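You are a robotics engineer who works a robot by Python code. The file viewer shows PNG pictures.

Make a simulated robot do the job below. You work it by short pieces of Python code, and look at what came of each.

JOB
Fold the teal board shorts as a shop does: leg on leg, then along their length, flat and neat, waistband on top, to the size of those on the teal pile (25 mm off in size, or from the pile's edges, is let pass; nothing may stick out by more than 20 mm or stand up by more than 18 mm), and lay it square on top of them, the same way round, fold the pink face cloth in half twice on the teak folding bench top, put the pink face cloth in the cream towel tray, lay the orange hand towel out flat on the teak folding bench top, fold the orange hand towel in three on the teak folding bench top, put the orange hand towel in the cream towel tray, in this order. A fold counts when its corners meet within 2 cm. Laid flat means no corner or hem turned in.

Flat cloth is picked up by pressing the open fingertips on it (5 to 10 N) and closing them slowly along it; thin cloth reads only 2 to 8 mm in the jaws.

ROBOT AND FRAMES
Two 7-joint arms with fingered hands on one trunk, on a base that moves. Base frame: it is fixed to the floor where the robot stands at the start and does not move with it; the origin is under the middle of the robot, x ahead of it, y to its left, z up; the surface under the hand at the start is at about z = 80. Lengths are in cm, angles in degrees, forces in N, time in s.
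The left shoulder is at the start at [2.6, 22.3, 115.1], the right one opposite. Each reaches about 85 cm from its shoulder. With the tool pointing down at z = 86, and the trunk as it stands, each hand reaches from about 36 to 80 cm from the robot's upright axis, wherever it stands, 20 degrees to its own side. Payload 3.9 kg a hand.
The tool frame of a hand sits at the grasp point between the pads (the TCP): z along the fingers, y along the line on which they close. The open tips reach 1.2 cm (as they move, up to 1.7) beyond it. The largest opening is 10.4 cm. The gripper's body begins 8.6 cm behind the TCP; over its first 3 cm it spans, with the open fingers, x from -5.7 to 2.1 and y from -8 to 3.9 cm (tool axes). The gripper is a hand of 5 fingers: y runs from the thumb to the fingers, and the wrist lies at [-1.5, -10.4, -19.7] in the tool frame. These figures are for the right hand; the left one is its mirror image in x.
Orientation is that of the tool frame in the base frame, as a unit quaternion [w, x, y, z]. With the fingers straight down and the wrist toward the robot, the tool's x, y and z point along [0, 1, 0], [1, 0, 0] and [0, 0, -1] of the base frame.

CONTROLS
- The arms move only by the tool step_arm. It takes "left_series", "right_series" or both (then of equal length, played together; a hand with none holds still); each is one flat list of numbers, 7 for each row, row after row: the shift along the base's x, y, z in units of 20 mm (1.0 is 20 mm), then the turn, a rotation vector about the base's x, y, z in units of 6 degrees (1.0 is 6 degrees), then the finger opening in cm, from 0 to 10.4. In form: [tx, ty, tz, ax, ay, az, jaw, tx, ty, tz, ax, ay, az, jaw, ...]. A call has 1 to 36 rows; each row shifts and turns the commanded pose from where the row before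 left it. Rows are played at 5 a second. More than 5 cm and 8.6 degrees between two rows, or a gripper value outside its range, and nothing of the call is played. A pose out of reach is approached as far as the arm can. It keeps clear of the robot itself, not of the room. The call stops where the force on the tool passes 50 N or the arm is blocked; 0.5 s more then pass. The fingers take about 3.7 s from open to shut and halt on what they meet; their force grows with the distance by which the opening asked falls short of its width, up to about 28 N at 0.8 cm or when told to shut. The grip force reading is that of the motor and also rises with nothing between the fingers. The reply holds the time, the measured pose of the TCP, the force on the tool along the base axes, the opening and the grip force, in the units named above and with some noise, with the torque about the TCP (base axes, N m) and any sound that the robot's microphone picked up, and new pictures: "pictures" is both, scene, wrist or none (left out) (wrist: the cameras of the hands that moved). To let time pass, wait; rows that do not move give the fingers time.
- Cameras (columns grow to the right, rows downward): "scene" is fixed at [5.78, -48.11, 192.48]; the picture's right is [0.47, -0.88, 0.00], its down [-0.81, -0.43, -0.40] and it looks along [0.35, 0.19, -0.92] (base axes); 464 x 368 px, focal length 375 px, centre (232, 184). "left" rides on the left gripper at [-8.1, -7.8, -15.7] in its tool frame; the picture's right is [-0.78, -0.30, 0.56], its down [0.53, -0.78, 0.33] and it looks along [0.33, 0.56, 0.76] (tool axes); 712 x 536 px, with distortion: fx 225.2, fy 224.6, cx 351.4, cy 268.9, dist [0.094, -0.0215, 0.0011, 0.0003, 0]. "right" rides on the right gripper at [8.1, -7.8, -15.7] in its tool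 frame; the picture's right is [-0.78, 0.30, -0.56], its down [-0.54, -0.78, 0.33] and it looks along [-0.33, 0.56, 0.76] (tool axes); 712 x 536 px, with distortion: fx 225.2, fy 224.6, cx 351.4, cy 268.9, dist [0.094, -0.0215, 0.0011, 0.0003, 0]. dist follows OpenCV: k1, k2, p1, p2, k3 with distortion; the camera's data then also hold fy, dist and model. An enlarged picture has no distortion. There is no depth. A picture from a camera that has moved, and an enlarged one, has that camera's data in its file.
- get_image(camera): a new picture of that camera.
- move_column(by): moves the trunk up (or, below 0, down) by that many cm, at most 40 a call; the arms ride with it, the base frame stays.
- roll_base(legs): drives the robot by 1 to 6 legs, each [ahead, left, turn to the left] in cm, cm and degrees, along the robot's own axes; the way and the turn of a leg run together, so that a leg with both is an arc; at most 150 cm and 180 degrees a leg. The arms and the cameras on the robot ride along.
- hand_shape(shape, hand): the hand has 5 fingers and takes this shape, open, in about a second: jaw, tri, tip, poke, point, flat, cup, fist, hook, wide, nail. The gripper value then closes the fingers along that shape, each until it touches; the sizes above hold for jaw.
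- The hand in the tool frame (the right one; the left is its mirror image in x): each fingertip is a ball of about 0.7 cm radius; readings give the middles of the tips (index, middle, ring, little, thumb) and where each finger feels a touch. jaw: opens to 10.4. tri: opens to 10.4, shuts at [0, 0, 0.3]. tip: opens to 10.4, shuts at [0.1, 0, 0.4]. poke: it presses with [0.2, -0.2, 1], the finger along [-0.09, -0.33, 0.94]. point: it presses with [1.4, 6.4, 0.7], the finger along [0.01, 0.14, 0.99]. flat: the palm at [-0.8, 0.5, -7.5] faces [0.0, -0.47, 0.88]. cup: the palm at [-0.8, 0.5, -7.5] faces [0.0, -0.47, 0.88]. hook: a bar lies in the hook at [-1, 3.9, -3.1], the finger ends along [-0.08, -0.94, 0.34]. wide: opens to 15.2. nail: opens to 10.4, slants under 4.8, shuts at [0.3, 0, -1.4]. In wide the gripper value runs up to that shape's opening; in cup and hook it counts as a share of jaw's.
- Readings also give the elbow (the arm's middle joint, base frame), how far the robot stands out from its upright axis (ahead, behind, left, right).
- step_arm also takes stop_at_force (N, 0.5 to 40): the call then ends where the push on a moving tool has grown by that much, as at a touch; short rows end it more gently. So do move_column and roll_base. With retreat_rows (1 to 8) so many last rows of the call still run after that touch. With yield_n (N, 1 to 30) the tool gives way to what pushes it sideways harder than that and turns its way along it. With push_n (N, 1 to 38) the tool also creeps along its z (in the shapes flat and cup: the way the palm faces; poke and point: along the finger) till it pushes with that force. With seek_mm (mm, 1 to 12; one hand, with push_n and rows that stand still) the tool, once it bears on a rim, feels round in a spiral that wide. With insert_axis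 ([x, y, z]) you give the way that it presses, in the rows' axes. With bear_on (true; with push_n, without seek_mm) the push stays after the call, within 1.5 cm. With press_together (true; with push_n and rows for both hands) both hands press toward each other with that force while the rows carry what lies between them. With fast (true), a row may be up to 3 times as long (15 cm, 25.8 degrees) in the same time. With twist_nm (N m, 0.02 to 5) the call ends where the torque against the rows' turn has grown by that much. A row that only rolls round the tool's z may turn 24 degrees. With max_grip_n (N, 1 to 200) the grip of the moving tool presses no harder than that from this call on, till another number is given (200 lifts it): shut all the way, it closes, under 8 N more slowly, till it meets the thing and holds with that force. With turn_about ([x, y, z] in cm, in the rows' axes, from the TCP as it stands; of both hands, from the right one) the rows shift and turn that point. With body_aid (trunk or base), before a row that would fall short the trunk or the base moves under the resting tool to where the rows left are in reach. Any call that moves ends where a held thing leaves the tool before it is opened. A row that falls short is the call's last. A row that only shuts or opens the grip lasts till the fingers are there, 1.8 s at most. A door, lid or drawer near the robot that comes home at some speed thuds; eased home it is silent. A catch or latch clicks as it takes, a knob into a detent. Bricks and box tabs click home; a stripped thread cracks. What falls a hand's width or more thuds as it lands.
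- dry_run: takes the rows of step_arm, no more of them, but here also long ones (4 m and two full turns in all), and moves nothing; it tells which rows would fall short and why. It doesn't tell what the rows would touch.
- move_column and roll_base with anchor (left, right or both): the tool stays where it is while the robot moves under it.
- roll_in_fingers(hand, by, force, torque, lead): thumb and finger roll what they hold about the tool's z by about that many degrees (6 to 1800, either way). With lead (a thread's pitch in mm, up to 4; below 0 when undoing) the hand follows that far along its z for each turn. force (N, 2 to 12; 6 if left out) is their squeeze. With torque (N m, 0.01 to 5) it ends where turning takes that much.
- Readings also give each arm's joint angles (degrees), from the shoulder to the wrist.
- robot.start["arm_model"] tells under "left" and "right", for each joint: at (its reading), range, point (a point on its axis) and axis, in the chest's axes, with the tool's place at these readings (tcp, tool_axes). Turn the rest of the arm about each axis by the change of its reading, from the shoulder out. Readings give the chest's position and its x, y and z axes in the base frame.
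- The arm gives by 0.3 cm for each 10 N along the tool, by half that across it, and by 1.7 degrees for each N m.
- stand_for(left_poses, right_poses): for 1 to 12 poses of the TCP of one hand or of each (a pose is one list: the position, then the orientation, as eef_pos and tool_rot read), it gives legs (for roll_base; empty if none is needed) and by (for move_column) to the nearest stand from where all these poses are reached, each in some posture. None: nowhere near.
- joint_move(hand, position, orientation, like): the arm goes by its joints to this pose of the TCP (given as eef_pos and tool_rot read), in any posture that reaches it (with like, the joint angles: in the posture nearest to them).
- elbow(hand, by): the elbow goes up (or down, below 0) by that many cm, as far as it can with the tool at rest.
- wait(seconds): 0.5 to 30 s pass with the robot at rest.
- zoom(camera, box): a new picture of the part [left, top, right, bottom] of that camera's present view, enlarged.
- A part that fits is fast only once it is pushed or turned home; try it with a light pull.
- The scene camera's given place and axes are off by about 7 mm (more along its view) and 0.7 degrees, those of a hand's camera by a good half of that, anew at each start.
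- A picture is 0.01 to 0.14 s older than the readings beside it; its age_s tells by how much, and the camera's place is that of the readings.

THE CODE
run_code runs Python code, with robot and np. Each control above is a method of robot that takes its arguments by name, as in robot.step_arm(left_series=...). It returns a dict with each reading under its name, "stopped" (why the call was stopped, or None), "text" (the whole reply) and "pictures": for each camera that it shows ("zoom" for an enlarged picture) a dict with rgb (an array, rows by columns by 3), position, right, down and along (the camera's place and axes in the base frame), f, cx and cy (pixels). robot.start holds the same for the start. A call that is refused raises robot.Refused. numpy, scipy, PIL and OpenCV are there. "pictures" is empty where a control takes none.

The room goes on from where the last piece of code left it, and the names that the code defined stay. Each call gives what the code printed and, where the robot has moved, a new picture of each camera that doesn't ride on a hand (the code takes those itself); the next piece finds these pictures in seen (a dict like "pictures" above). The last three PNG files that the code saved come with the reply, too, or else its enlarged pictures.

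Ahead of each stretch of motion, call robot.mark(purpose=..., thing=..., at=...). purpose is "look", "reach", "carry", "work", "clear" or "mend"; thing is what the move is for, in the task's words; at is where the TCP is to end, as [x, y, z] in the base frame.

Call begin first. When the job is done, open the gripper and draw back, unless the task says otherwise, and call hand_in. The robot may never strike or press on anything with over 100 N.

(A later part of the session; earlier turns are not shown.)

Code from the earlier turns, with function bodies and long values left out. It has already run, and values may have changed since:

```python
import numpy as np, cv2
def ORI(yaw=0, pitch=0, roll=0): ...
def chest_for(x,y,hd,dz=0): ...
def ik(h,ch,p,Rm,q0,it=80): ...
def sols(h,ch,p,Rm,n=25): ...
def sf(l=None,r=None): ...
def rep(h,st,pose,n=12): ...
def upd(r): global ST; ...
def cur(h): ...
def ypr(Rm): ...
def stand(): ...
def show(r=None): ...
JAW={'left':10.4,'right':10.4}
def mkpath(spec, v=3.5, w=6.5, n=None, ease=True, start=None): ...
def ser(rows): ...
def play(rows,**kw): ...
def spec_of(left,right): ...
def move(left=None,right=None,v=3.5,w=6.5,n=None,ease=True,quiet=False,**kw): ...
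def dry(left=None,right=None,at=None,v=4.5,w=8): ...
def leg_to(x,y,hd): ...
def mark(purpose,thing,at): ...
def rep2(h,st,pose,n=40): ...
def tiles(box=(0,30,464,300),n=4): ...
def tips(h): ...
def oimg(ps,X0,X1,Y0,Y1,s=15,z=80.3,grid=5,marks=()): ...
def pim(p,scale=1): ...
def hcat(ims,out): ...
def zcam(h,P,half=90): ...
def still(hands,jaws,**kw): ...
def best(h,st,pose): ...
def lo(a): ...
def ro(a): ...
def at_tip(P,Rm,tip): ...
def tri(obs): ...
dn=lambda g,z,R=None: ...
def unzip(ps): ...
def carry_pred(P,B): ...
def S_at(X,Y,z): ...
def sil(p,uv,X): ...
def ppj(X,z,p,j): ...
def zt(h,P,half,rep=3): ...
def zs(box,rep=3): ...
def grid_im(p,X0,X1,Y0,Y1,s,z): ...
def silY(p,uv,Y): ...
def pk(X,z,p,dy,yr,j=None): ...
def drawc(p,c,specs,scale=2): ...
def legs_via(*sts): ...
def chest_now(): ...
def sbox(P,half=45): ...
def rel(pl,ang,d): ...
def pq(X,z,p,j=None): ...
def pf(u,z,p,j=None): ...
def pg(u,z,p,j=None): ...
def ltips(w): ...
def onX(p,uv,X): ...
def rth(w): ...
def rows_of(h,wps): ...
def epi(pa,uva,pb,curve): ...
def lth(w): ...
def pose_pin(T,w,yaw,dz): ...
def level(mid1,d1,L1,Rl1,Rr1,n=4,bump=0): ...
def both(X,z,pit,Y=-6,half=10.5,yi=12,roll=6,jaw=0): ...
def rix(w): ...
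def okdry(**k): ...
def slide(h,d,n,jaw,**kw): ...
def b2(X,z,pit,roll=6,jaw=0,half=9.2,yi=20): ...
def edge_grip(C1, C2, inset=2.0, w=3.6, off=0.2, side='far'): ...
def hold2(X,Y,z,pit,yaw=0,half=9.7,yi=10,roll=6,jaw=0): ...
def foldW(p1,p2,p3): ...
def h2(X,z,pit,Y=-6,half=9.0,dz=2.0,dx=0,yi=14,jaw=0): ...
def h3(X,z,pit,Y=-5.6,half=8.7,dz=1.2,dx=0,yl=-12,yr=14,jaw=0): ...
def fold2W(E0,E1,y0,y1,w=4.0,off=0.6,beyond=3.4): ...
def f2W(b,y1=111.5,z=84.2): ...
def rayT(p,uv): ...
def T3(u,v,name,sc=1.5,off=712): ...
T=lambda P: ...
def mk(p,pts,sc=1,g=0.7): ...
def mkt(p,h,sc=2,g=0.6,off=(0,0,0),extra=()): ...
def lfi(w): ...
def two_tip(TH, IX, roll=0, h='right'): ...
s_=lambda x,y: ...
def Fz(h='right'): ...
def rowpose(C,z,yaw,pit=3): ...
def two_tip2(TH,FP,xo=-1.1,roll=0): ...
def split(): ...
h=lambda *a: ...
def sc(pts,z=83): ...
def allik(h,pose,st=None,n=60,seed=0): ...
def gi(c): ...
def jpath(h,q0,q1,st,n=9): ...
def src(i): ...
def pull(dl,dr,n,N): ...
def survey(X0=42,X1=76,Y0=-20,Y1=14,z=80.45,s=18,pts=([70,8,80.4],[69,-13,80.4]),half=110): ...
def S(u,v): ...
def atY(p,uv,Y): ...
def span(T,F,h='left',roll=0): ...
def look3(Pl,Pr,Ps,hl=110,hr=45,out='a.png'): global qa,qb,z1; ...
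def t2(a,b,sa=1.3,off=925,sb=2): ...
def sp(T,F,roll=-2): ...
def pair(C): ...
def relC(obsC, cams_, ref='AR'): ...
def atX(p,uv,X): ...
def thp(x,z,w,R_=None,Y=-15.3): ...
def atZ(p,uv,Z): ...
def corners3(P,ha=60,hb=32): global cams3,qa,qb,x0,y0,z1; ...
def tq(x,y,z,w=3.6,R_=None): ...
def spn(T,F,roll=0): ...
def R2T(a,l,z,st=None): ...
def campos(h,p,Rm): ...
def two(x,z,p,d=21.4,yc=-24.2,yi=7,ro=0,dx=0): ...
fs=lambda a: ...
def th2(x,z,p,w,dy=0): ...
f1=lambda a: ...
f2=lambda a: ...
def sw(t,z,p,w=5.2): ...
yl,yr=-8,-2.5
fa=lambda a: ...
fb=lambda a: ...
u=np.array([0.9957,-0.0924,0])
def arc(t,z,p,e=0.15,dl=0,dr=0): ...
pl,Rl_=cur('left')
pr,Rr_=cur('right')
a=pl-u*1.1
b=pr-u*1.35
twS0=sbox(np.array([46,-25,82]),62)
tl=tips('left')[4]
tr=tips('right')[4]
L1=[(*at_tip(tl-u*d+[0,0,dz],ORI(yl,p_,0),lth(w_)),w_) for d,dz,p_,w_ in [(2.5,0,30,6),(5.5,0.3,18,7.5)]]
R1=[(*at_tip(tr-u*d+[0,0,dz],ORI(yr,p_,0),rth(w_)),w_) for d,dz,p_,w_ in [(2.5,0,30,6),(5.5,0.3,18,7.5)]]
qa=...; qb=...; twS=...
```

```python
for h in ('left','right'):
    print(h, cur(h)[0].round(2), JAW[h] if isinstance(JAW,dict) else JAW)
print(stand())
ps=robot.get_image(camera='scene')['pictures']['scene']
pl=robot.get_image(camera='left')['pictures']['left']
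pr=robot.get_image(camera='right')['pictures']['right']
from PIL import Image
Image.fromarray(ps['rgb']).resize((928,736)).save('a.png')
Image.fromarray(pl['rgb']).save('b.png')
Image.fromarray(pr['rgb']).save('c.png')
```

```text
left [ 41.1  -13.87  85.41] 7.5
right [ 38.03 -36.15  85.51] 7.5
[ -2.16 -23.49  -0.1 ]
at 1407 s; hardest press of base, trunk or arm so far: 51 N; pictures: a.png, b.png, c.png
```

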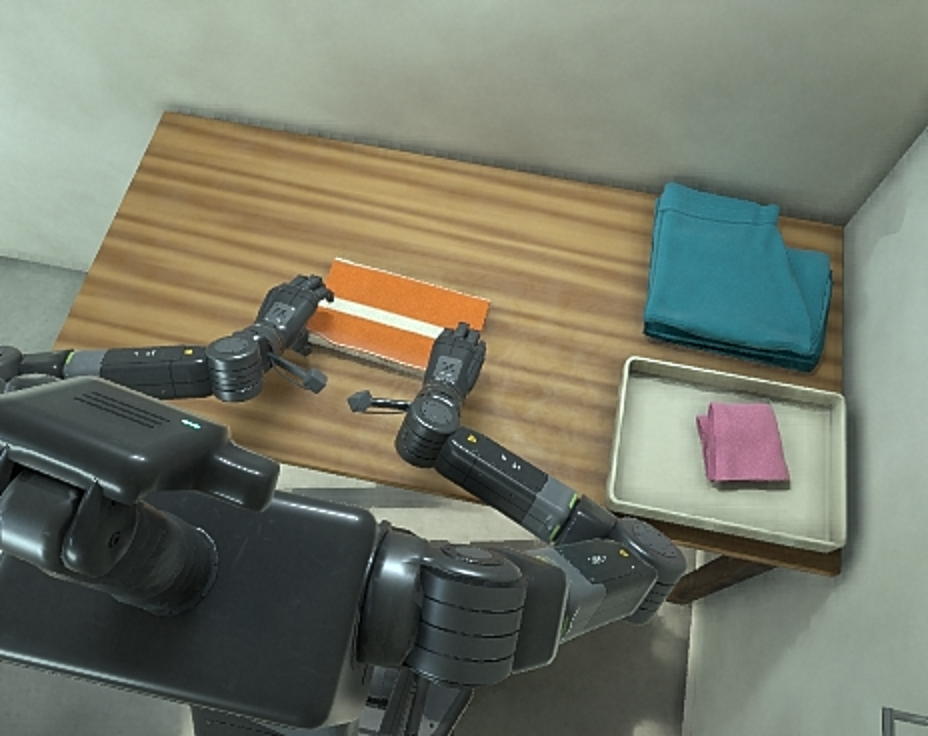

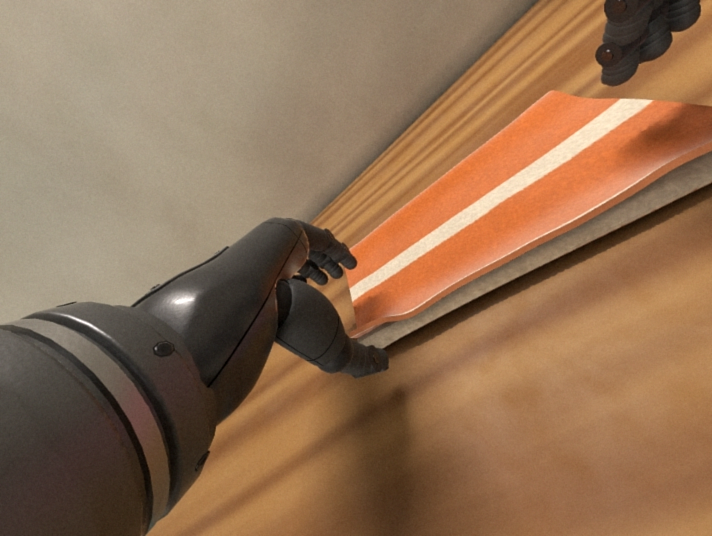

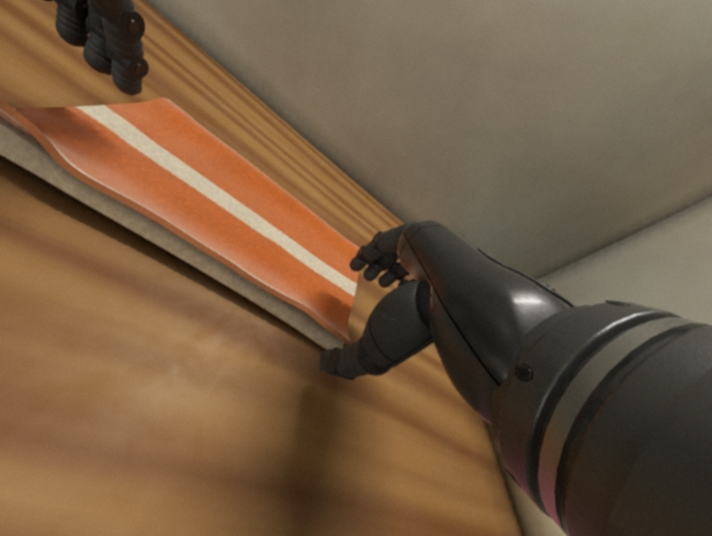

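```python
zl1=zt('left',(39.5,-13,81.5),70); zl2=zt('left',(37,-33,81.5),70)
zr1=zt('right',(37,-38,81.5),70); zr2=zt('right',(39,-17,81.5),70)
zsn=sbox((46,-26,81),62)
hcat([mk(zl1,[],1,.6),mk(zl2,[],1,.6)],'a.png'); hcat([mk(zr2,[],1,.6),mk(zr1,[],1,.6)],'b.png'); mk(zsn,[],2,.7).save('c.png')
print(zl1['rgb'].shape, zsn['rgb'].shape)
```

```text
(539, 712, 3) (368, 464, 3)
at 1407 s; hardest press of base, trunk or arm so far: 51 N; pictures: a.png, b.png, c.png
```

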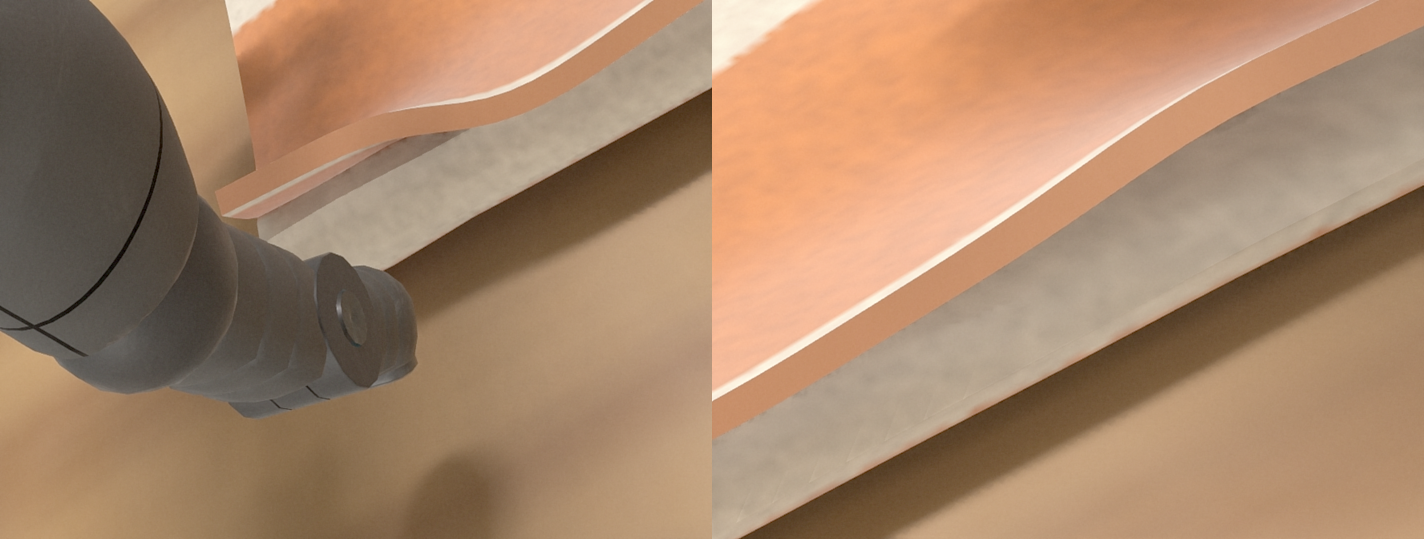

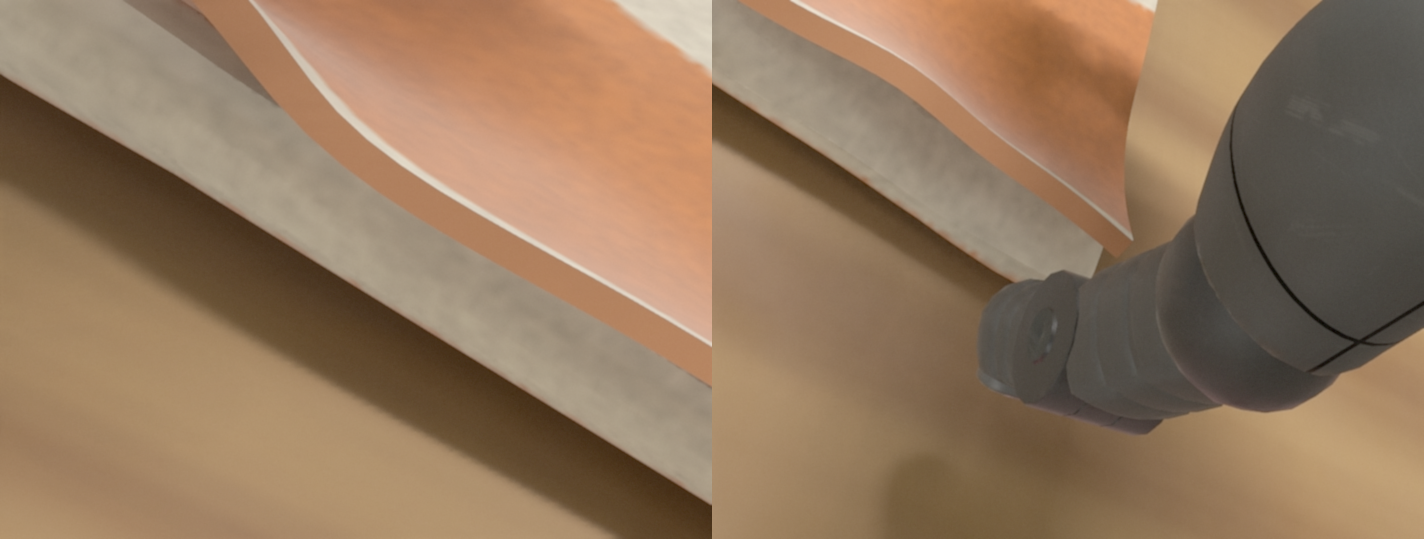

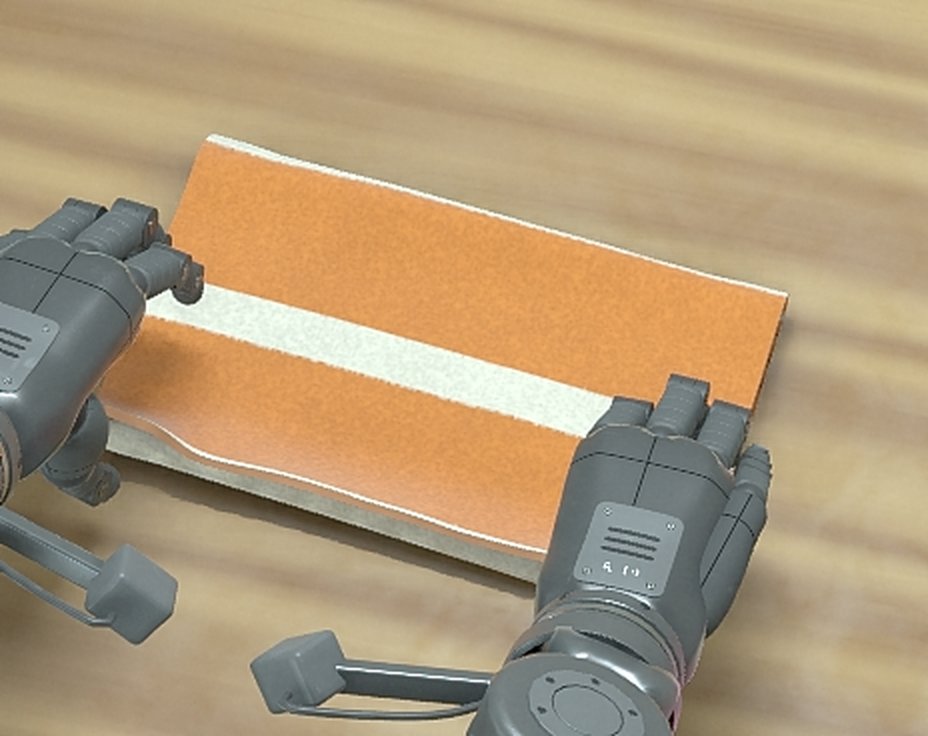

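```python
hemS=[(110,415),(140,418),(165,430),(200,455),(250,466),(300,478),(350,493),(400,510),(440,527),(480,541),(520,548),(545,551)]
hemS=[(x/2,y/2) for x,y in hemS]
c_l1=[(217,192),(300,150),(380,115),(430,106),(480,98),(540,72),(600,35),(650,0)]
c_l2=[(0,395),(100,335),(200,270),(300,205),(400,138),(480,90),(560,48),(660,2)]
c_r2=[(250,0),(290,55),(340,115),(400,162),(500,220),(600,278),(712,343)]
c_r1=[(60,0),(120,25),(180,52),(250,108),(320,165),(380,208),(420,238)]
for nm,p,c in (('l1',zl1,c_l1),('l2',zl2,c_l2),('r2',zr2,c_r2),('r1',zr1,c_r1)):
    print(nm)
    for uv in c:
        print('  ',uv,epi(p,uv,zsn,hemS))
# crease silhouette
for nm,p,c in (('l1',zl1,[(388,272),(550,175),(712,88)]),('l2',zl2,[(30,537),(350,360),(712,185)]),('r2',zr2,[(0,75),(350,282),(712,505)]),('r1',zr1,[(0,85),(150,180),(305,282)])):
    print(nm,[atZ(p,uv,80.9).round(2) for uv in c])
print([atZ(zsn,(x/2,y/2),80.9).round(2) for x,y in [(110,447),(300,510),(535,585)]])
for z in (81.5,82,82.5,83,83.5):
    print(z,'cornerL',atZ(zl1,(217,192),z).round(2),'cornerR',atZ(zr1,(420,238),z).round(2))
```

```text
l1
   (217, 192) (array([ 39.27, -13.36,  85.74]), [26.3, 4.6], array([ 55., 208.]))
   (300, 150) (array([ 40.14, -13.85,  84.28]), [0.0, 0.1], array([ 62., 208.]))
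   (380, 115) (array([ 40.22, -15.18,  83.73]), [0.9, 0.2], array([ 79., 213.]))
   (430, 106) (array([ 40.11, -15.85,  83.33]), [1.2, 0.2], array([ 86., 218.]))
   (480, 98) (array([ 39.79, -16.63,  83.15]), [0.2, 0.1], array([ 94., 224.]))
   (540, 72) (array([ 39.5 , -17.67,  83.16]), [0.3, 0.1], array([105., 229.]))
   (600, 35) (array([ 39.5 , -18.73,  83.07]), [1.2, 0.2], array([117., 231.]))
   (650, 0) (array([ 39.47, -19.66,  83.08]), [0.2, 0.0], array([128., 234.]))
l2
   (0, 395) (array([ 38.24, -28.32,  83.33]), [0.1, 0.1], array([222., 264.]))
   (100, 335) (array([ 38.01, -29.3 ,  83.51]), [0.6, 0.0], array([233., 268.]))
   (200, 270) (array([ 37.89, -30.34,  83.59]), [0.7, 0.1], array([244., 271.]))
   (300, 205) (array([ 37.96, -31.5 ,  83.44]), [0.7, 0.0], array([258., 274.]))
   (400, 138) (array([ 38.11, -32.73,  83.23]), [3.4, 0.3], array([272., 276.]))
   (480, 90) (array([ 37.69, -32.86,  83.92]), [19.8, 1.7], array([272., 276.]))
   (560, 48) (array([ 37.33, -32.97,  84.48]), [38.8, 3.2], array([272., 276.]))
   (660, 2) (array([ 36.93, -33.08,  85.05]), [65.6, 5.1], array([272., 276.]))
r2
   (250, 0) (array([ 40.1 , -15.54,  83.81]), [1.0, 0.1], array([ 82., 215.]))
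   (290, 55) (array([ 40.02, -15.96,  83.44]), [0.8, 0.1], array([ 87., 218.]))
   (340, 115) (array([ 39.73, -16.67,  83.28]), [0.4, 0.1], array([ 94., 224.]))
   (400, 162) (array([ 39.39, -17.52,  83.45]), [0.6, 0.1], array([103., 228.]))
   (500, 220) (array([ 39.34, -18.58,  83.48]), [1.0, 0.1], array([114., 231.]))
   (600, 278) (array([ 39.32, -19.64,  83.45]), [0.3, 0.1], array([126., 233.]))
   (712, 343) (array([ 39.24, -20.94,  83.49]), [0.2, 0.1], array([141., 237.]))
r1
   (60, 0) (array([ 38.06, -30.83,  83.17]), [0.2, 0.0], array([251., 272.]))
   (120, 25) (array([ 37.98, -31.8 ,  83.42]), [0.5, 0.1], array([261., 274.]))
   (180, 52) (array([ 37.93, -32.81,  83.63]), [2.9, 0.5], array([272., 276.]))
   (250, 108) (array([ 36.77, -33.31,  85.32]), [37.0, 6.4], array([272., 276.]))
   (320, 165) (array([ 35.67, -33.69,  86.94]), [72.9, 11.6], array([272., 276.]))
   (380, 208) (array([ 34.87, -33.92,  88.19]), [101.7, 15.0], array([272., 276.]))
   (420, 238) (array([ 34.38, -34.04,  88.94]), [122.0, 17.1], array([272., 276.]))
l1 [array([ 39.7 , -13.12,  80.9 ]), array([ 39.46, -16.52,  80.9 ]), array([ 39.09, -19.51,  80.9 ])]
l2 [array([ 38.01, -28.15,  80.9 ]), array([ 37.62, -31.71,  80.9 ]), array([ 37.02, -34.88,  80.9 ])]
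r2 [array([ 39.88, -13.2 ,  80.9 ]), array([ 39.55, -16.9 ,  80.9 ]), array([ 39.02, -21.45,  80.9 ])]
r1 [array([ 37.74, -30.96,  80.9 ]), array([ 37.33, -33.98,  80.9 ]), array([ 36.81, -37.38,  80.9 ])]
[array([ 40.05, -12.6 ,  80.9 ]), array([ 38.82, -21.54,  80.9 ]), array([ 37.46, -32.33,  80.9 ])]
81.5 cornerL [ 43.07 -10.52  81.5 ] cornerR [ 38.35 -39.42  81.5 ]
82 cornerL [ 42.6  -10.81  82.  ] cornerR [ 37.98 -39.07  82.  ]
82.5 cornerL [ 42.14 -11.11  82.5 ] cornerR [ 37.61 -38.71  82.5 ]
83 cornerL [ 41.67 -11.4   83.  ] cornerR [ 37.23 -38.35  83.  ]
83.5 cornerL [ 41.21 -11.69  83.5 ] cornerR [ 36.86 -38.    83.5 ]
at 1407 s; hardest press of base, trunk or arm so far: 51 N; pictures: none, as the robot has not moved
```

```python
r=upd(robot.wait(seconds=2.5))
zl1b=zt('left',(39.5,-13,81.5),70); zr1b=zt('right',(37,-38,81.5),70)
hcat([mk(zl1b,[],1,.6),mk(zr1b,[],1,.6)],'a.png')
import re
i=0;L=[]
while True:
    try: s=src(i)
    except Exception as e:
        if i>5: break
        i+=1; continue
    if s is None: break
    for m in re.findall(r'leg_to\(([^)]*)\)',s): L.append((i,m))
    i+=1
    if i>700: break
print(i,L)
```

```text
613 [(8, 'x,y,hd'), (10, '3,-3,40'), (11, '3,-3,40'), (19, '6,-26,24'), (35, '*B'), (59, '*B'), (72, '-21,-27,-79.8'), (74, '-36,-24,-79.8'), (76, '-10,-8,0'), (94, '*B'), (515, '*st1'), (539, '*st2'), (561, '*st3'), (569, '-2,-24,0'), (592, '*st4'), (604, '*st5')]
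at 1410 s; hardest press of base, trunk or arm so far: 51 N; pictures: scene, a.png
```

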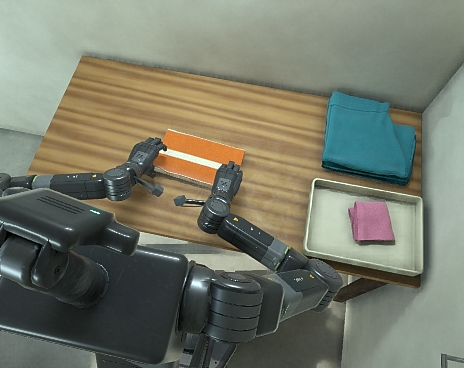

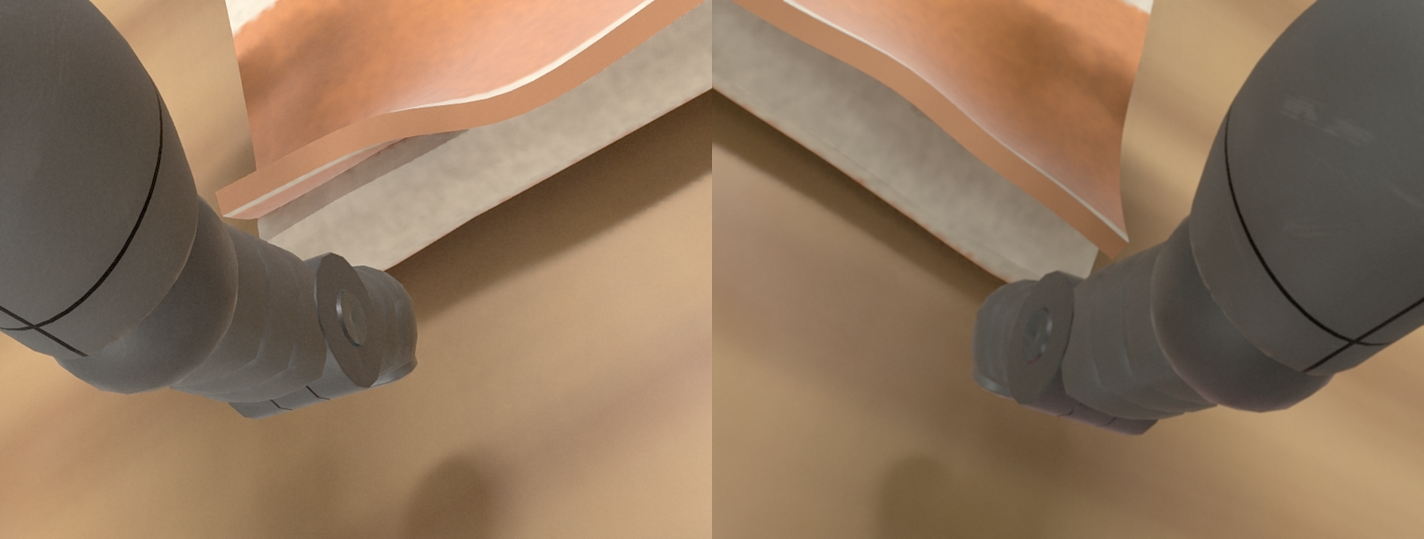

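```python
za=zt('left',(45,-22,81.5),90); zb=zt('right',(44,-30,81.5),90)
hcat([mk(za,[],1,.7),mk(zb,[],1,.7)],'a.png')
print(tips('left').round(2)); print(tips('right').round(2))
```

```text
[[ 45.21 -15.04  86.42]
 [ 45.48 -13.39  86.41]
 [ 45.72 -11.7   86.81]
 [ 45.62 -10.24  88.14]
 [ 36.89 -13.09  83.71]]
[[ 42.44 -35.73  86.52]
 [ 42.25 -37.47  86.47]
 [ 42.24 -39.16  86.77]
 [ 41.57 -40.43  88.05]
 [ 33.83 -35.91  83.89]]
at 1410 s; hardest press of base, trunk or arm so far: 51 N; pictures: a.png
```

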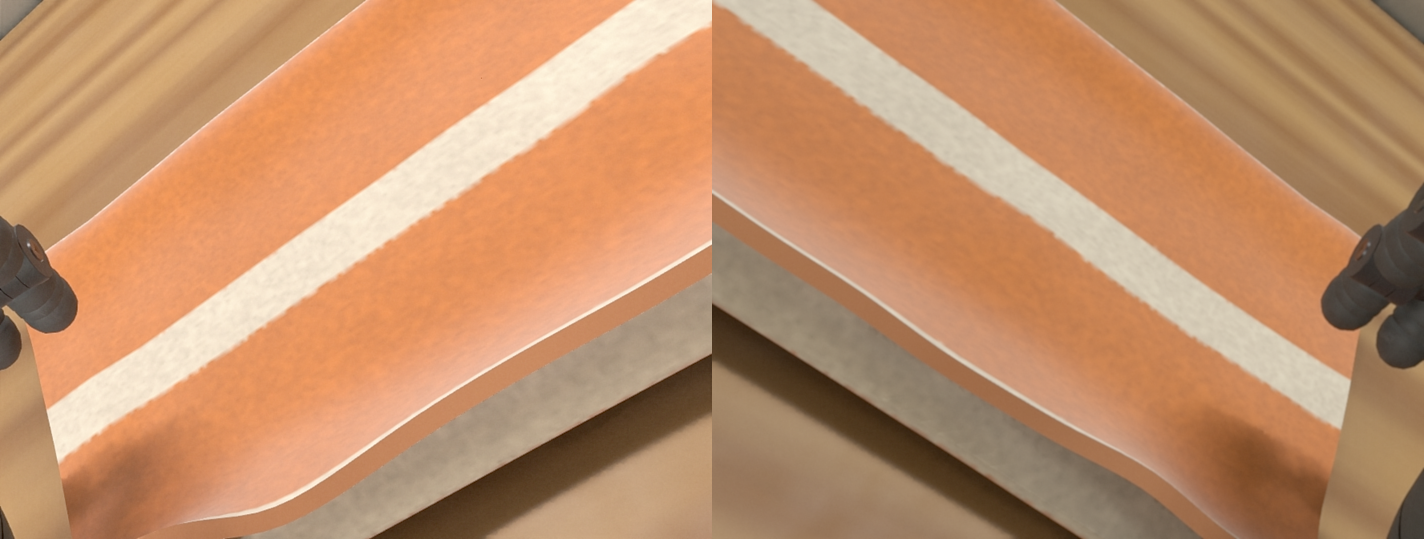

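```python
sN=[(x/2,y/2) for x,y in [(148,315),(300,358),(450,400),(585,437)]]
sF=[(x/2,y/2) for x,y in [(205,284),(330,320),(470,360),(612,398)]]
cF=[(x/2,y/2) for x,y in [(210,135),(350,172),(500,213),(650,257),(786,296)]]
for nm,c,S in (('near',[(100,432),(250,335),(400,235),(550,133),(690,38)],sN),('far',[(100,375),(250,268),(400,165),(550,62)],sF),('crease2',[(60,243),(200,132),(350,10)],cF)):
    print(nm,[tuple(epi(za,uv,zsn,S)[0]) for uv in c])
for nm,c,S in (('near',[(30,35),(200,140),(400,278),(560,385)],sN),('far',[(120,15),(300,140),(450,248)],sF),('crease2',[(360,10),(500,118),(630,228)],cF)):
    print('R',nm,[tuple(epi(zb,uv,zsn,S)[0]) for uv in c])
```

```text
near [(np.float64(46.22), np.float64(-13.52), np.float64(81.76)), (np.float64(45.89), np.float64(-18.56), np.float64(81.43)), (np.float64(45.53), np.float64(-23.02), np.float64(81.31)), (np.float64(45.15), np.float64(-27.04), np.float64(81.32)), (np.float64(44.79), np.float64(-30.36), np.float64(81.41))]
far [(np.float64(48.46), np.float64(-14.42), np.float64(81.5)), (np.float64(47.92), np.float64(-19.63), np.float64(81.57)), (np.float64(47.53), np.float64(-24.34), np.float64(81.43)), (np.float64(47.12), np.float64(-28.52), np.float64(81.39))]
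crease2 [(np.float64(55.76), np.float64(-14.9), np.float64(81.63)), (np.float64(55.18), np.float64(-21.09), np.float64(81.7)), (np.float64(54.39), np.float64(-26.9), np.float64(82.05))]
R near [(np.float64(45.74), np.float64(-21.09), np.float64(81.14)), (np.float64(45.11), np.float64(-25.37), np.float64(81.67)), (np.float64(44.61), np.float64(-31.36), np.float64(81.63)), (np.float64(41.74), np.float64(-34.32), np.float64(85.16))]
R far [(np.float64(47.58), np.float64(-22.07), np.float64(81.73)), (np.float64(46.91), np.float64(-27.3), np.float64(82.01)), (np.float64(46.61), np.float64(-32.35), np.float64(81.82))]
R crease2 [(np.float64(54.38), np.float64(-26.57), np.float64(82.17)), (np.float64(53.6), np.float64(-32.19), np.float64(82.39)), (np.float64(53.09), np.float64(-38.31), np.float64(82.08))]
at 1410 s; hardest press of base, trunk or arm so far: 51 N; pictures: none, as the robot has not moved
```

```python
Rl=ORI(-6,2,0); Rr=ORI(-4.5,2,0); w=7.5
EL=np.array([39.85,-13.7,0]); ER=np.array([37.05,-35.8,0])
def fp(E,d,z,Rm,w): 
    P=E+u*d; P[2]=z; return (*at_tip(P,Rm,lfi(w)),w)
Lp=[fp(EL,4.6,83.4,Rl,w),fp(EL,3.0,82.85,Rl,w),fp(EL,0.7,83.05,Rl,w)]
Rp=[fp(ER,4.6,83.4,Rr,w),fp(ER,3.0,82.85,Rr,w),fp(ER,0.7,83.05,Rr,w)]
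print(np.round([a[0] for a in Lp],1),np.round([a[0] for a in Rp],1))
if okdry(left=Lp,right=Rp):
    mark('work','orange hand towel',Lp[-1][0])
    r=move(left=Lp,right=Rp,v=1.1,w=4)
    print(tips('left').round(2)); print(tips('right').round(2))
    zl1=zt('left',(40.5,-14,82),80); zr1=zt('right',(38,-36,82),80)
    hcat([mk(zl1,[],1,.6),mk(zr1,[],1,.6)],'a.png'); zsn=sbox((46,-26,81),62); mk(zsn,[],2,.7).save('c.png')
```

```text
[[ 40.  -13.7  83.6]
 [ 38.4 -13.5  83.1]
 [ 36.1 -13.3  83.3]] [[ 37.2 -35.9  83.6]
 [ 35.6 -35.7  83.1]
 [ 33.3 -35.5  83.3]]
stopped: None
t 1412.1 stand [ -2.16 -23.49  -0.1 ] chest z 125.12
left [ 36.06 -13.3   83.32] ypr [-6.1  2.  -0.2] w 7.68 gf 0.0 F [ 0.  -0.9 -0.4] elb [ 16.  18. 105.] q [ 39  40 -78 118   9 -75  74]
right [ 33.28 -35.56  83.23] ypr [-4.6  2.  -0. ] w 7.46 gf 0.0 F [1.4 0.5 0. ] elb [ 10. -64. 100.] q [ 23  36 -63 122  -1 -86  72]
[[ 40.31 -14.33  83.11]
 [ 40.52 -12.67  83.09]
 [ 40.81 -10.98  83.47]
 [ 41.03  -9.56  84.82]
 [ 31.51 -12.65  82.88]]
[[ 37.79 -35.35  82.97]
 [ 37.53 -37.07  82.96]
 [ 37.54 -38.77  83.22]
 [ 37.19 -40.05  84.62]
 [ 28.8  -35.16  82.84]]
at 1412 s; hardest press of base, trunk or arm so far: 51 N; pictures: scene, a.png, c.png
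```

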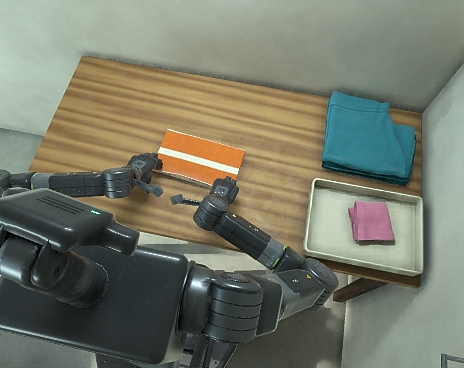

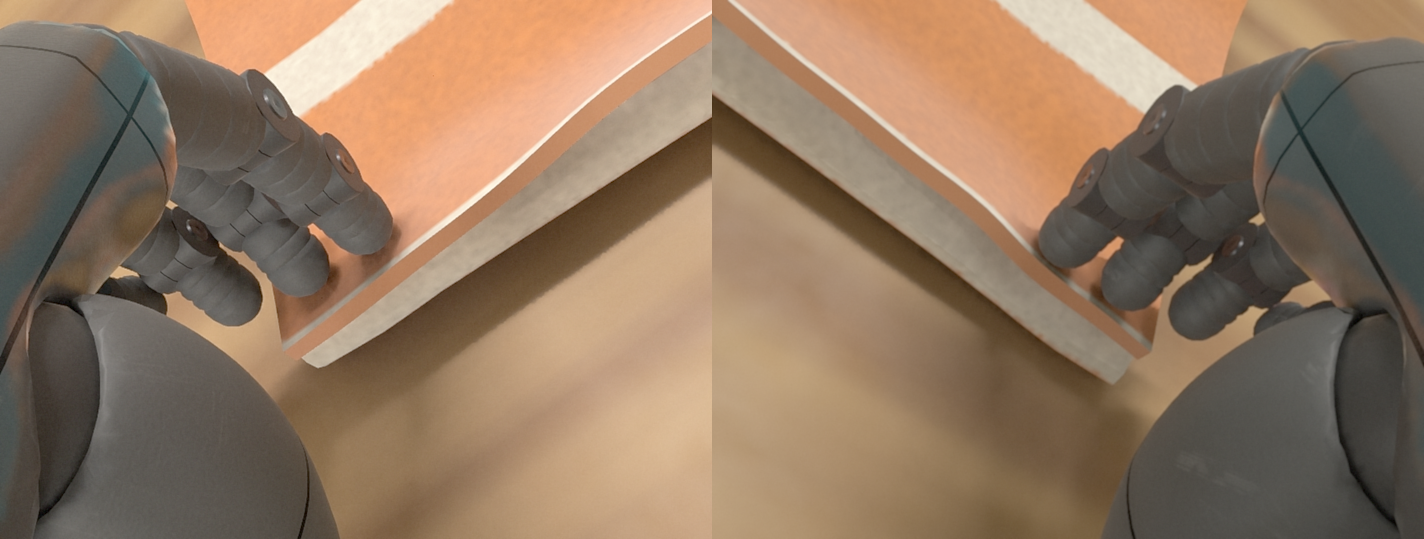

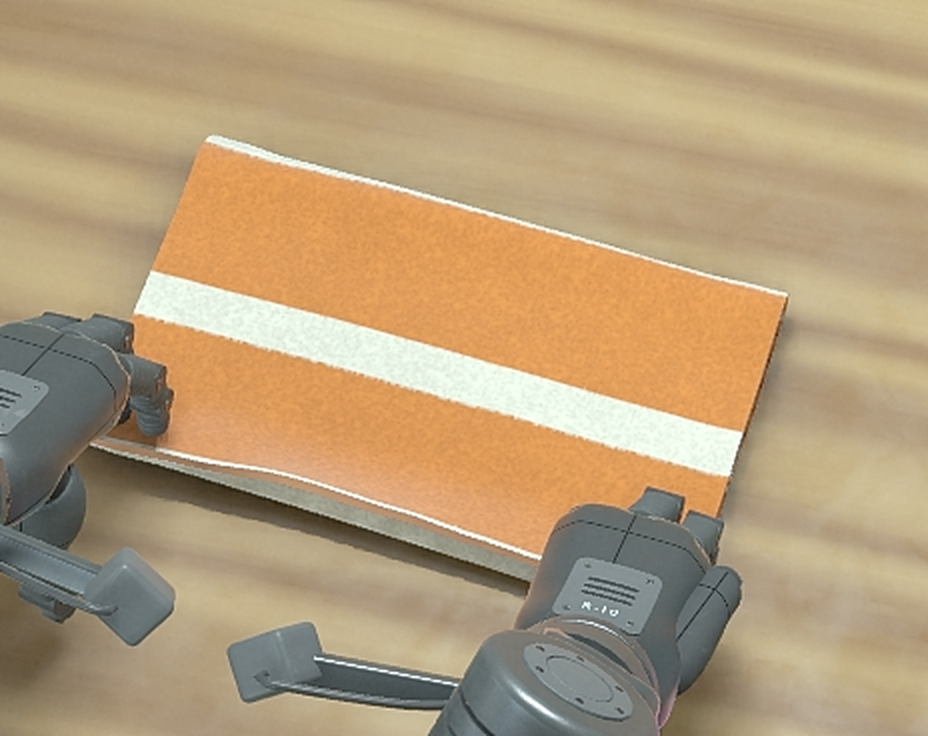

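```python
pl,_=cur('left'); pr,_=cur('right')
mark('work','orange hand towel',pl+[0,0,-1.2])
r=move(left=[(pl+[0,0,-1.25],Rl,w)],right=[(pr+[0,0,-1.15],Rr,w)],n=4,ease=False,stop_at_force=5)
r=still(['left','right'],[w]*3); show(r)
zl1=zt('left',(40.5,-14,82),80); zr1=zt('right',(38,-36,82),80)
hcat([mk(zl1,[],1,.6),mk(zr1,[],1,.6)],'a.png')
print(tips('left').round(2)); print(tips('right').round(2))
```

```text
stopped: None
t 1413.5 stand [ -2.16 -23.49  -0.1 ] chest z 125.17
left [ 36.1  -13.25  82.13] ypr [-6.1  1.9  0.3] w 7.71 gf 0.1 F [ 0.5 -0.8  1.1] elb [ 15.  18. 105.] q [ 38  40 -78 117   8 -74  74]
right [ 33.33 -35.48  82.13] ypr [-4.6  2.  -0. ] w 7.46 gf 0.0 F [0.7 0.7 0.4] elb [ 10. -64. 100.] q [ 23  36 -65 121  -2 -84  74]
stopped: None
t 1414.6 stand [ -2.16 -23.49  -0.1 ] chest z 125.17
left [ 36.1  -13.27  82.13] ypr [-6.1  1.9  0.3] w 7.71 gf 0.0 F [ 0.6 -1.3  1.4] elb [ 15.  18. 105.] q [ 38  40 -78 117   8 -74  74]
right [ 33.34 -35.48  82.13] ypr [-4.6  2.  -0. ] w 7.42 gf 0.0 F [1.1 0.7 0.5] elb [ 10. -64. 100.] q [ 23  36 -65 121  -2 -84  74]
[[ 40.43 -14.19  81.91]
 [ 40.79 -12.55  81.82]
 [ 40.85 -10.95  82.29]
 [ 41.07  -9.54  83.66]
 [ 31.55 -12.61  81.7 ]]
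[[ 37.75 -35.23  81.91]
 [ 37.59 -37.    81.86]
 [ 37.6  -38.69  82.12]
 [ 37.26 -39.97  83.52]
 [ 28.86 -35.09  81.74]]
at 1415 s; hardest press of base, trunk or arm so far: 51 N; pictures: scene, a.png
```

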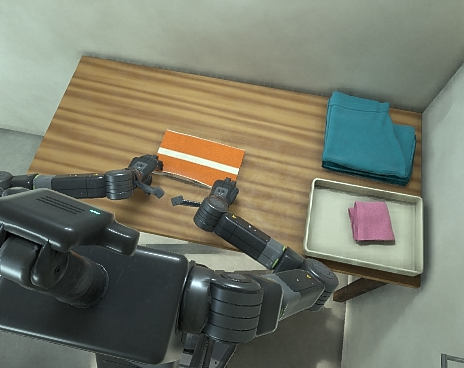

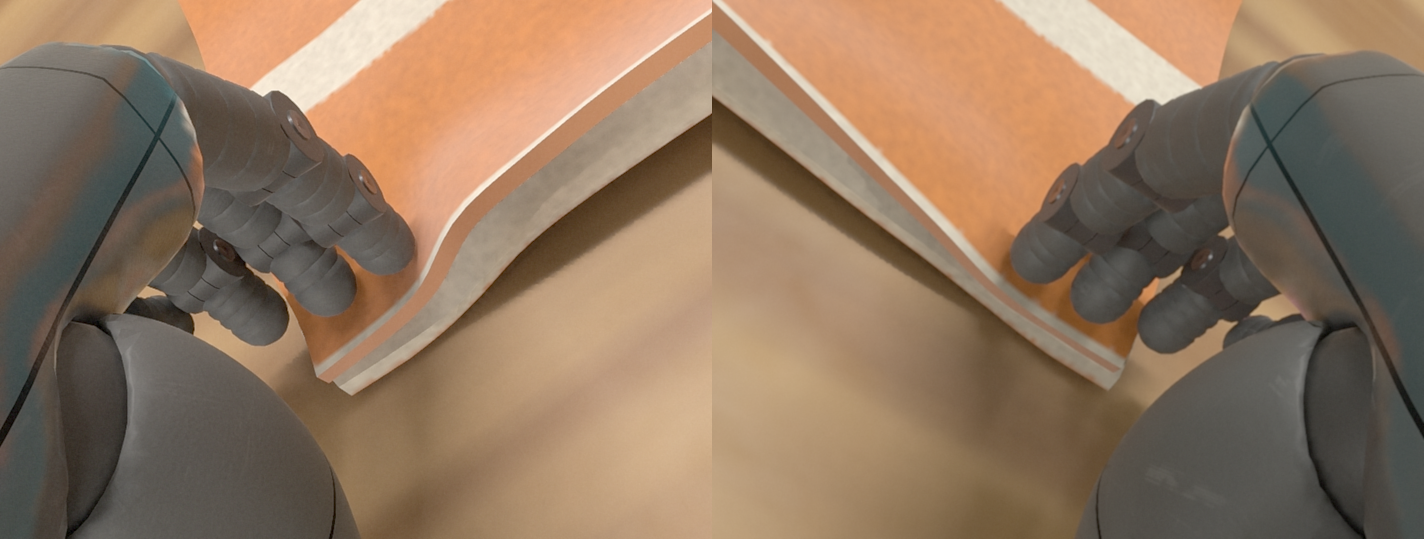

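```python
pl,_=cur('left'); pr,_=cur('right')
Lp=[(pl+[0,0,2.5],Rl,w),(pl+u*1.0+[0,0,6.5],Rl,w)]; Rp=[(pr+[0,0,2.5],Rr,w),(pr+u*1.0+[0,0,6.5],Rr,w)]
mark('clear','orange hand towel',Lp[-1][0])
r=move(left=Lp,right=Rp,v=1.6)
r=upd(robot.wait(seconds=2.0))
zl1=zt('left',(40.5,-14,82),70); zr1=zt('right',(38,-36,82),70)
zl2=zt('left',(38,-34,82),70); zr2=zt('right',(40,-16,82),70)
hcat([mk(zl1,[],1,.6),mk(zr1,[],1,.6)],'a.png'); hcat([mk(zl2,[],1,.6),mk(zr2,[],1,.6)],'b.png'); zsn=sbox((46,-26,81),62); mk(zsn,[],2,.7).save('c.png')
```

```text
stopped: None
t 1416.8 stand [ -2.16 -23.49  -0.1 ] chest z 125.12
left [ 37.12 -13.33  88.55] ypr [-6.1  1.8  0.2] w 7.68 gf 0.0 F [-0.1 -0.8 -0.5] elb [ 17.  18. 107.] q [ 45  40 -74 123  16 -82  71]
right [ 34.28 -35.52  88.52] ypr [-4.1  1.9  0.1] w 7.46 gf 0.0 F [1.  0.7 0. ] elb [ 13. -64. 101.] q [ 28  35 -60 128   5 -94  69]
at 1419 s; hardest press of base, trunk or arm so far: 51 N; pictures: scene, a.png, b.png, c.png
```

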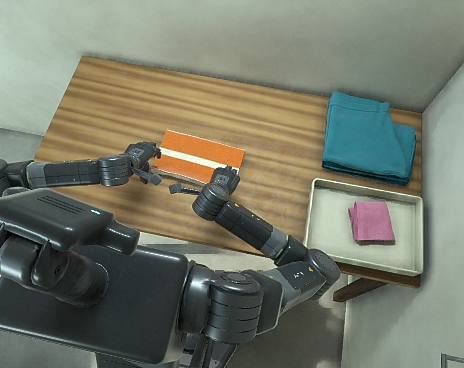

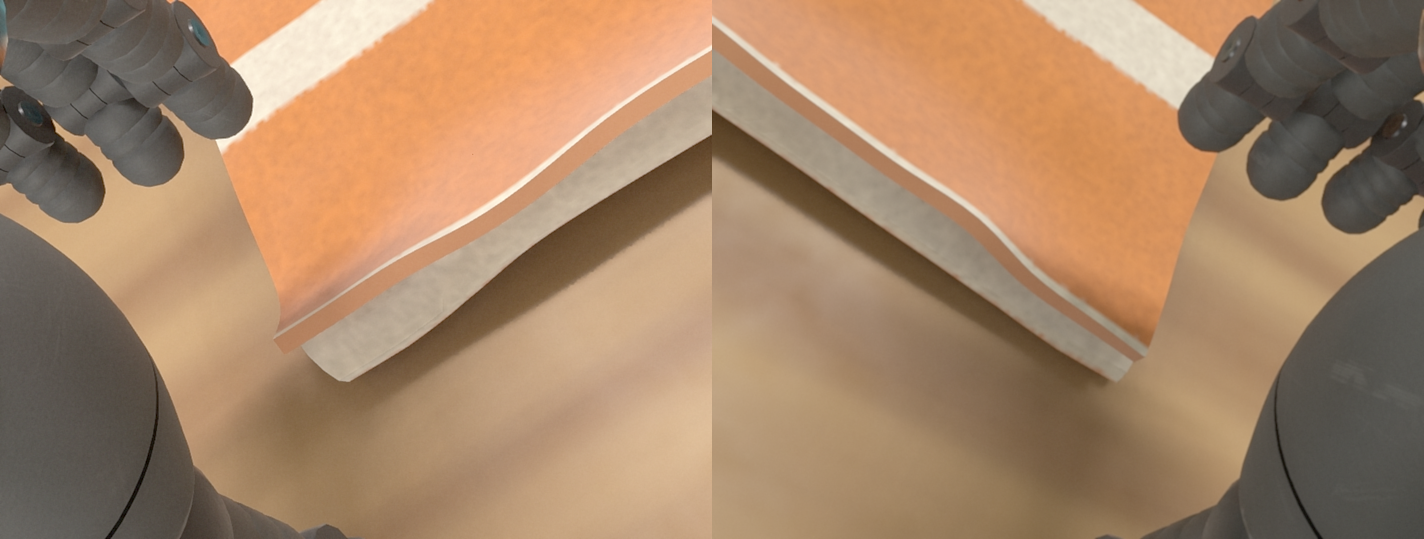

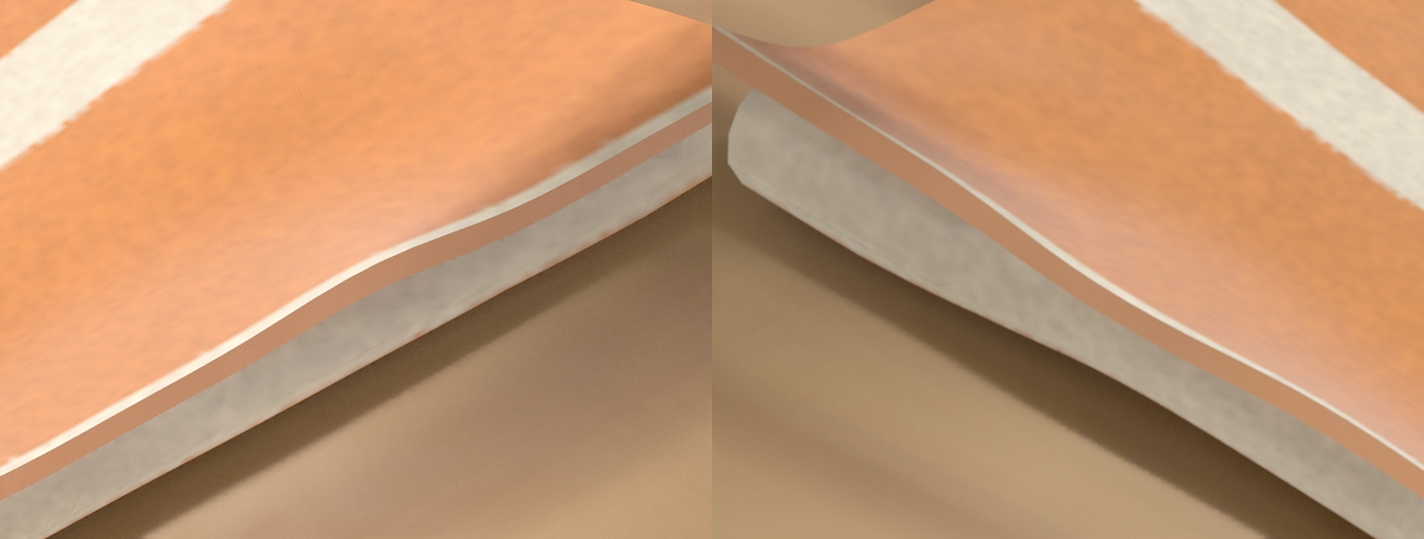

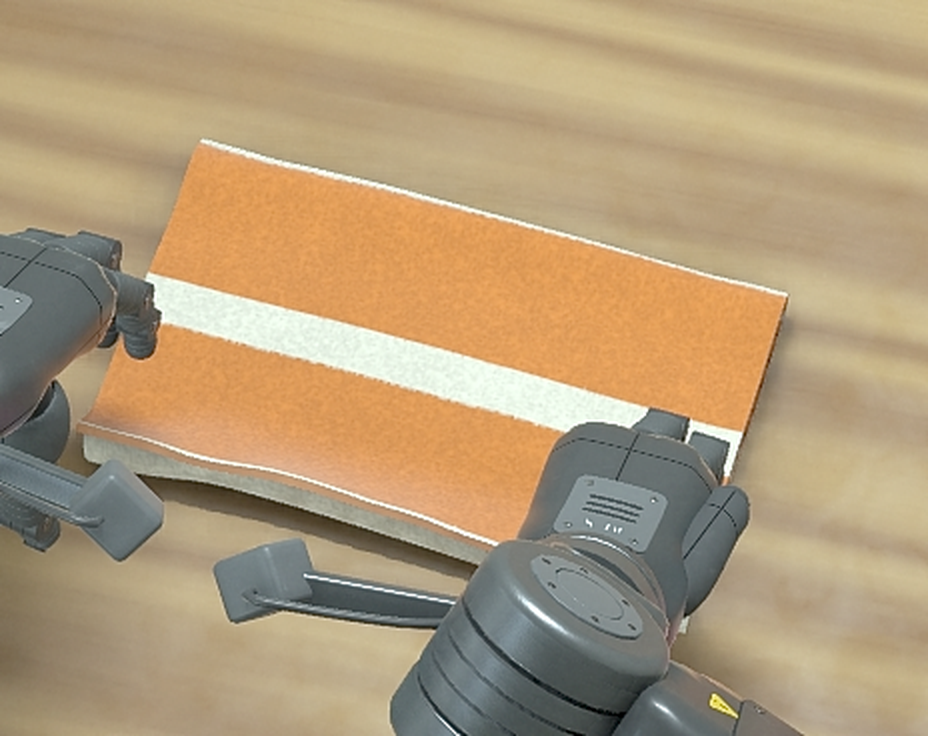

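```python
print('top L corner',tri([(zl1,np.array([274,341])),(zsn,np.array([80,427])/2)]))
print('crease L end',tri([(zl1,np.array([343,381])),(zsn,np.array([86,458])/2)]))
hemS=[(x/2,y/2) for x,y in [(80,427),(130,440),(170,450),(205,463),(250,468),(300,482),(350,494),(400,510),(450,528),(495,546)]]
for uv in [(330,305),(400,262),(470,215),(550,165),(620,105),(700,50)]: print(epi(zl1,uv,zsn,hemS))
zr3=zt('right',(40.3,-13,82.3),50); zl3=zt('left',(37,-38,82),50)
hcat([mk(zr3,[],1,.6),mk(zl3,[],1,.6)],'a.png')
```

```text
top L corner (array([ 39.28, -12.11,  84.21]), [0.9, 0.2])
crease L end (array([ 39.82, -11.35,  79.72]), [0.6, 0.2])
(array([ 39.31, -13.47,  83.95]), [0.3, 0.1], array([ 56., 218.]))
(array([ 39.46, -15.05,  83.33]), [0.8, 0.2], array([ 76., 223.]))
(array([ 38.92, -16.94,  84.15]), [0.1, 0.0], array([ 93., 228.]))
(array([ 39.3 , -18.64,  83.14]), [0.0, 0.1], array([116., 233.]))
(array([ 38.92, -20.41,  84.06]), [0.5, 0.2], array([133., 236.]))
(array([ 38.58, -22.06,  84.54]), [0.5, 0.2], array([150., 241.]))
at 1419 s; hardest press of base, trunk or arm so far: 51 N; pictures: a.png
```

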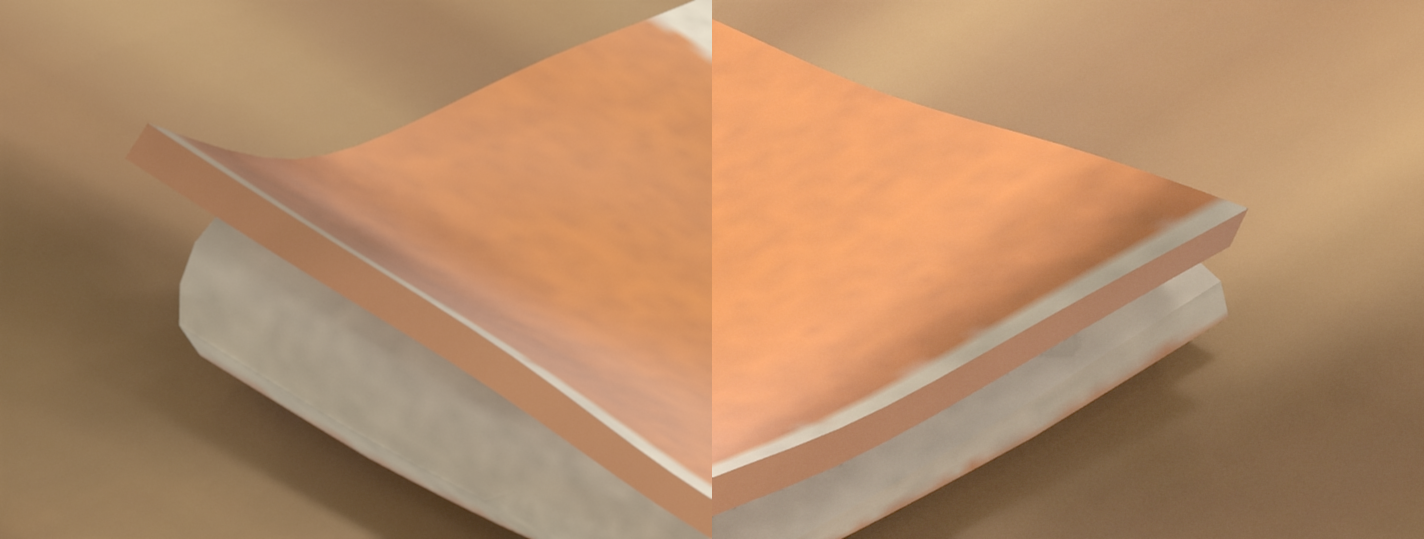

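```python
print('top L',tri([(zl1,np.array([274,341])),(zr3,np.array([149,124]))]), tri([(zsn,np.array([80,427])/2),(zr3,np.array([149,124]))]))
print('top L under',tri([(zl1,np.array([285,353])),(zr3,np.array([127,158]))]))
print('crease L nose',tri([(zl1,np.array([338,379])),(zr3,np.array([180,325]))]), tri([(zl1,np.array([350,381])),(zr3,np.array([200,355]))]), tri([(zl1,np.array([303,346])),(zr3,np.array([215,219]))]))
print('top R',tri([(zr1,np.array([434,355])),(zl3,np.array([535,209]))]))
print('crease R nose',tri([(zr1,np.array([406,381])),(zl3,np.array([515,313]))]))
```

```text
top L (array([ 39.85, -11.71,  83.3 ]), [2.5, 5.6]) (array([ 39.58, -11.99,  83.71]), [0.9, 9.2])
top L under (array([ 39.53, -11.74,  83.12]), [1.2, 2.4])
crease L nose (array([ 39.32, -11.77,  81.03]), [1.0, 2.0]) (array([ 39.27, -11.9 ,  80.73]), [1.5, 3.2]) (array([ 40.09, -11.72,  81.94]), [3.0, 6.7])
top R (array([ 36.76, -38.23,  82.58]), [3.1, 7.5])
crease R nose (array([ 36.63, -38.54,  80.98]), [2.4, 5.8])
at 1419 s; hardest press of base, trunk or arm so far: 51 N; pictures: none, as the robot has not moved
```

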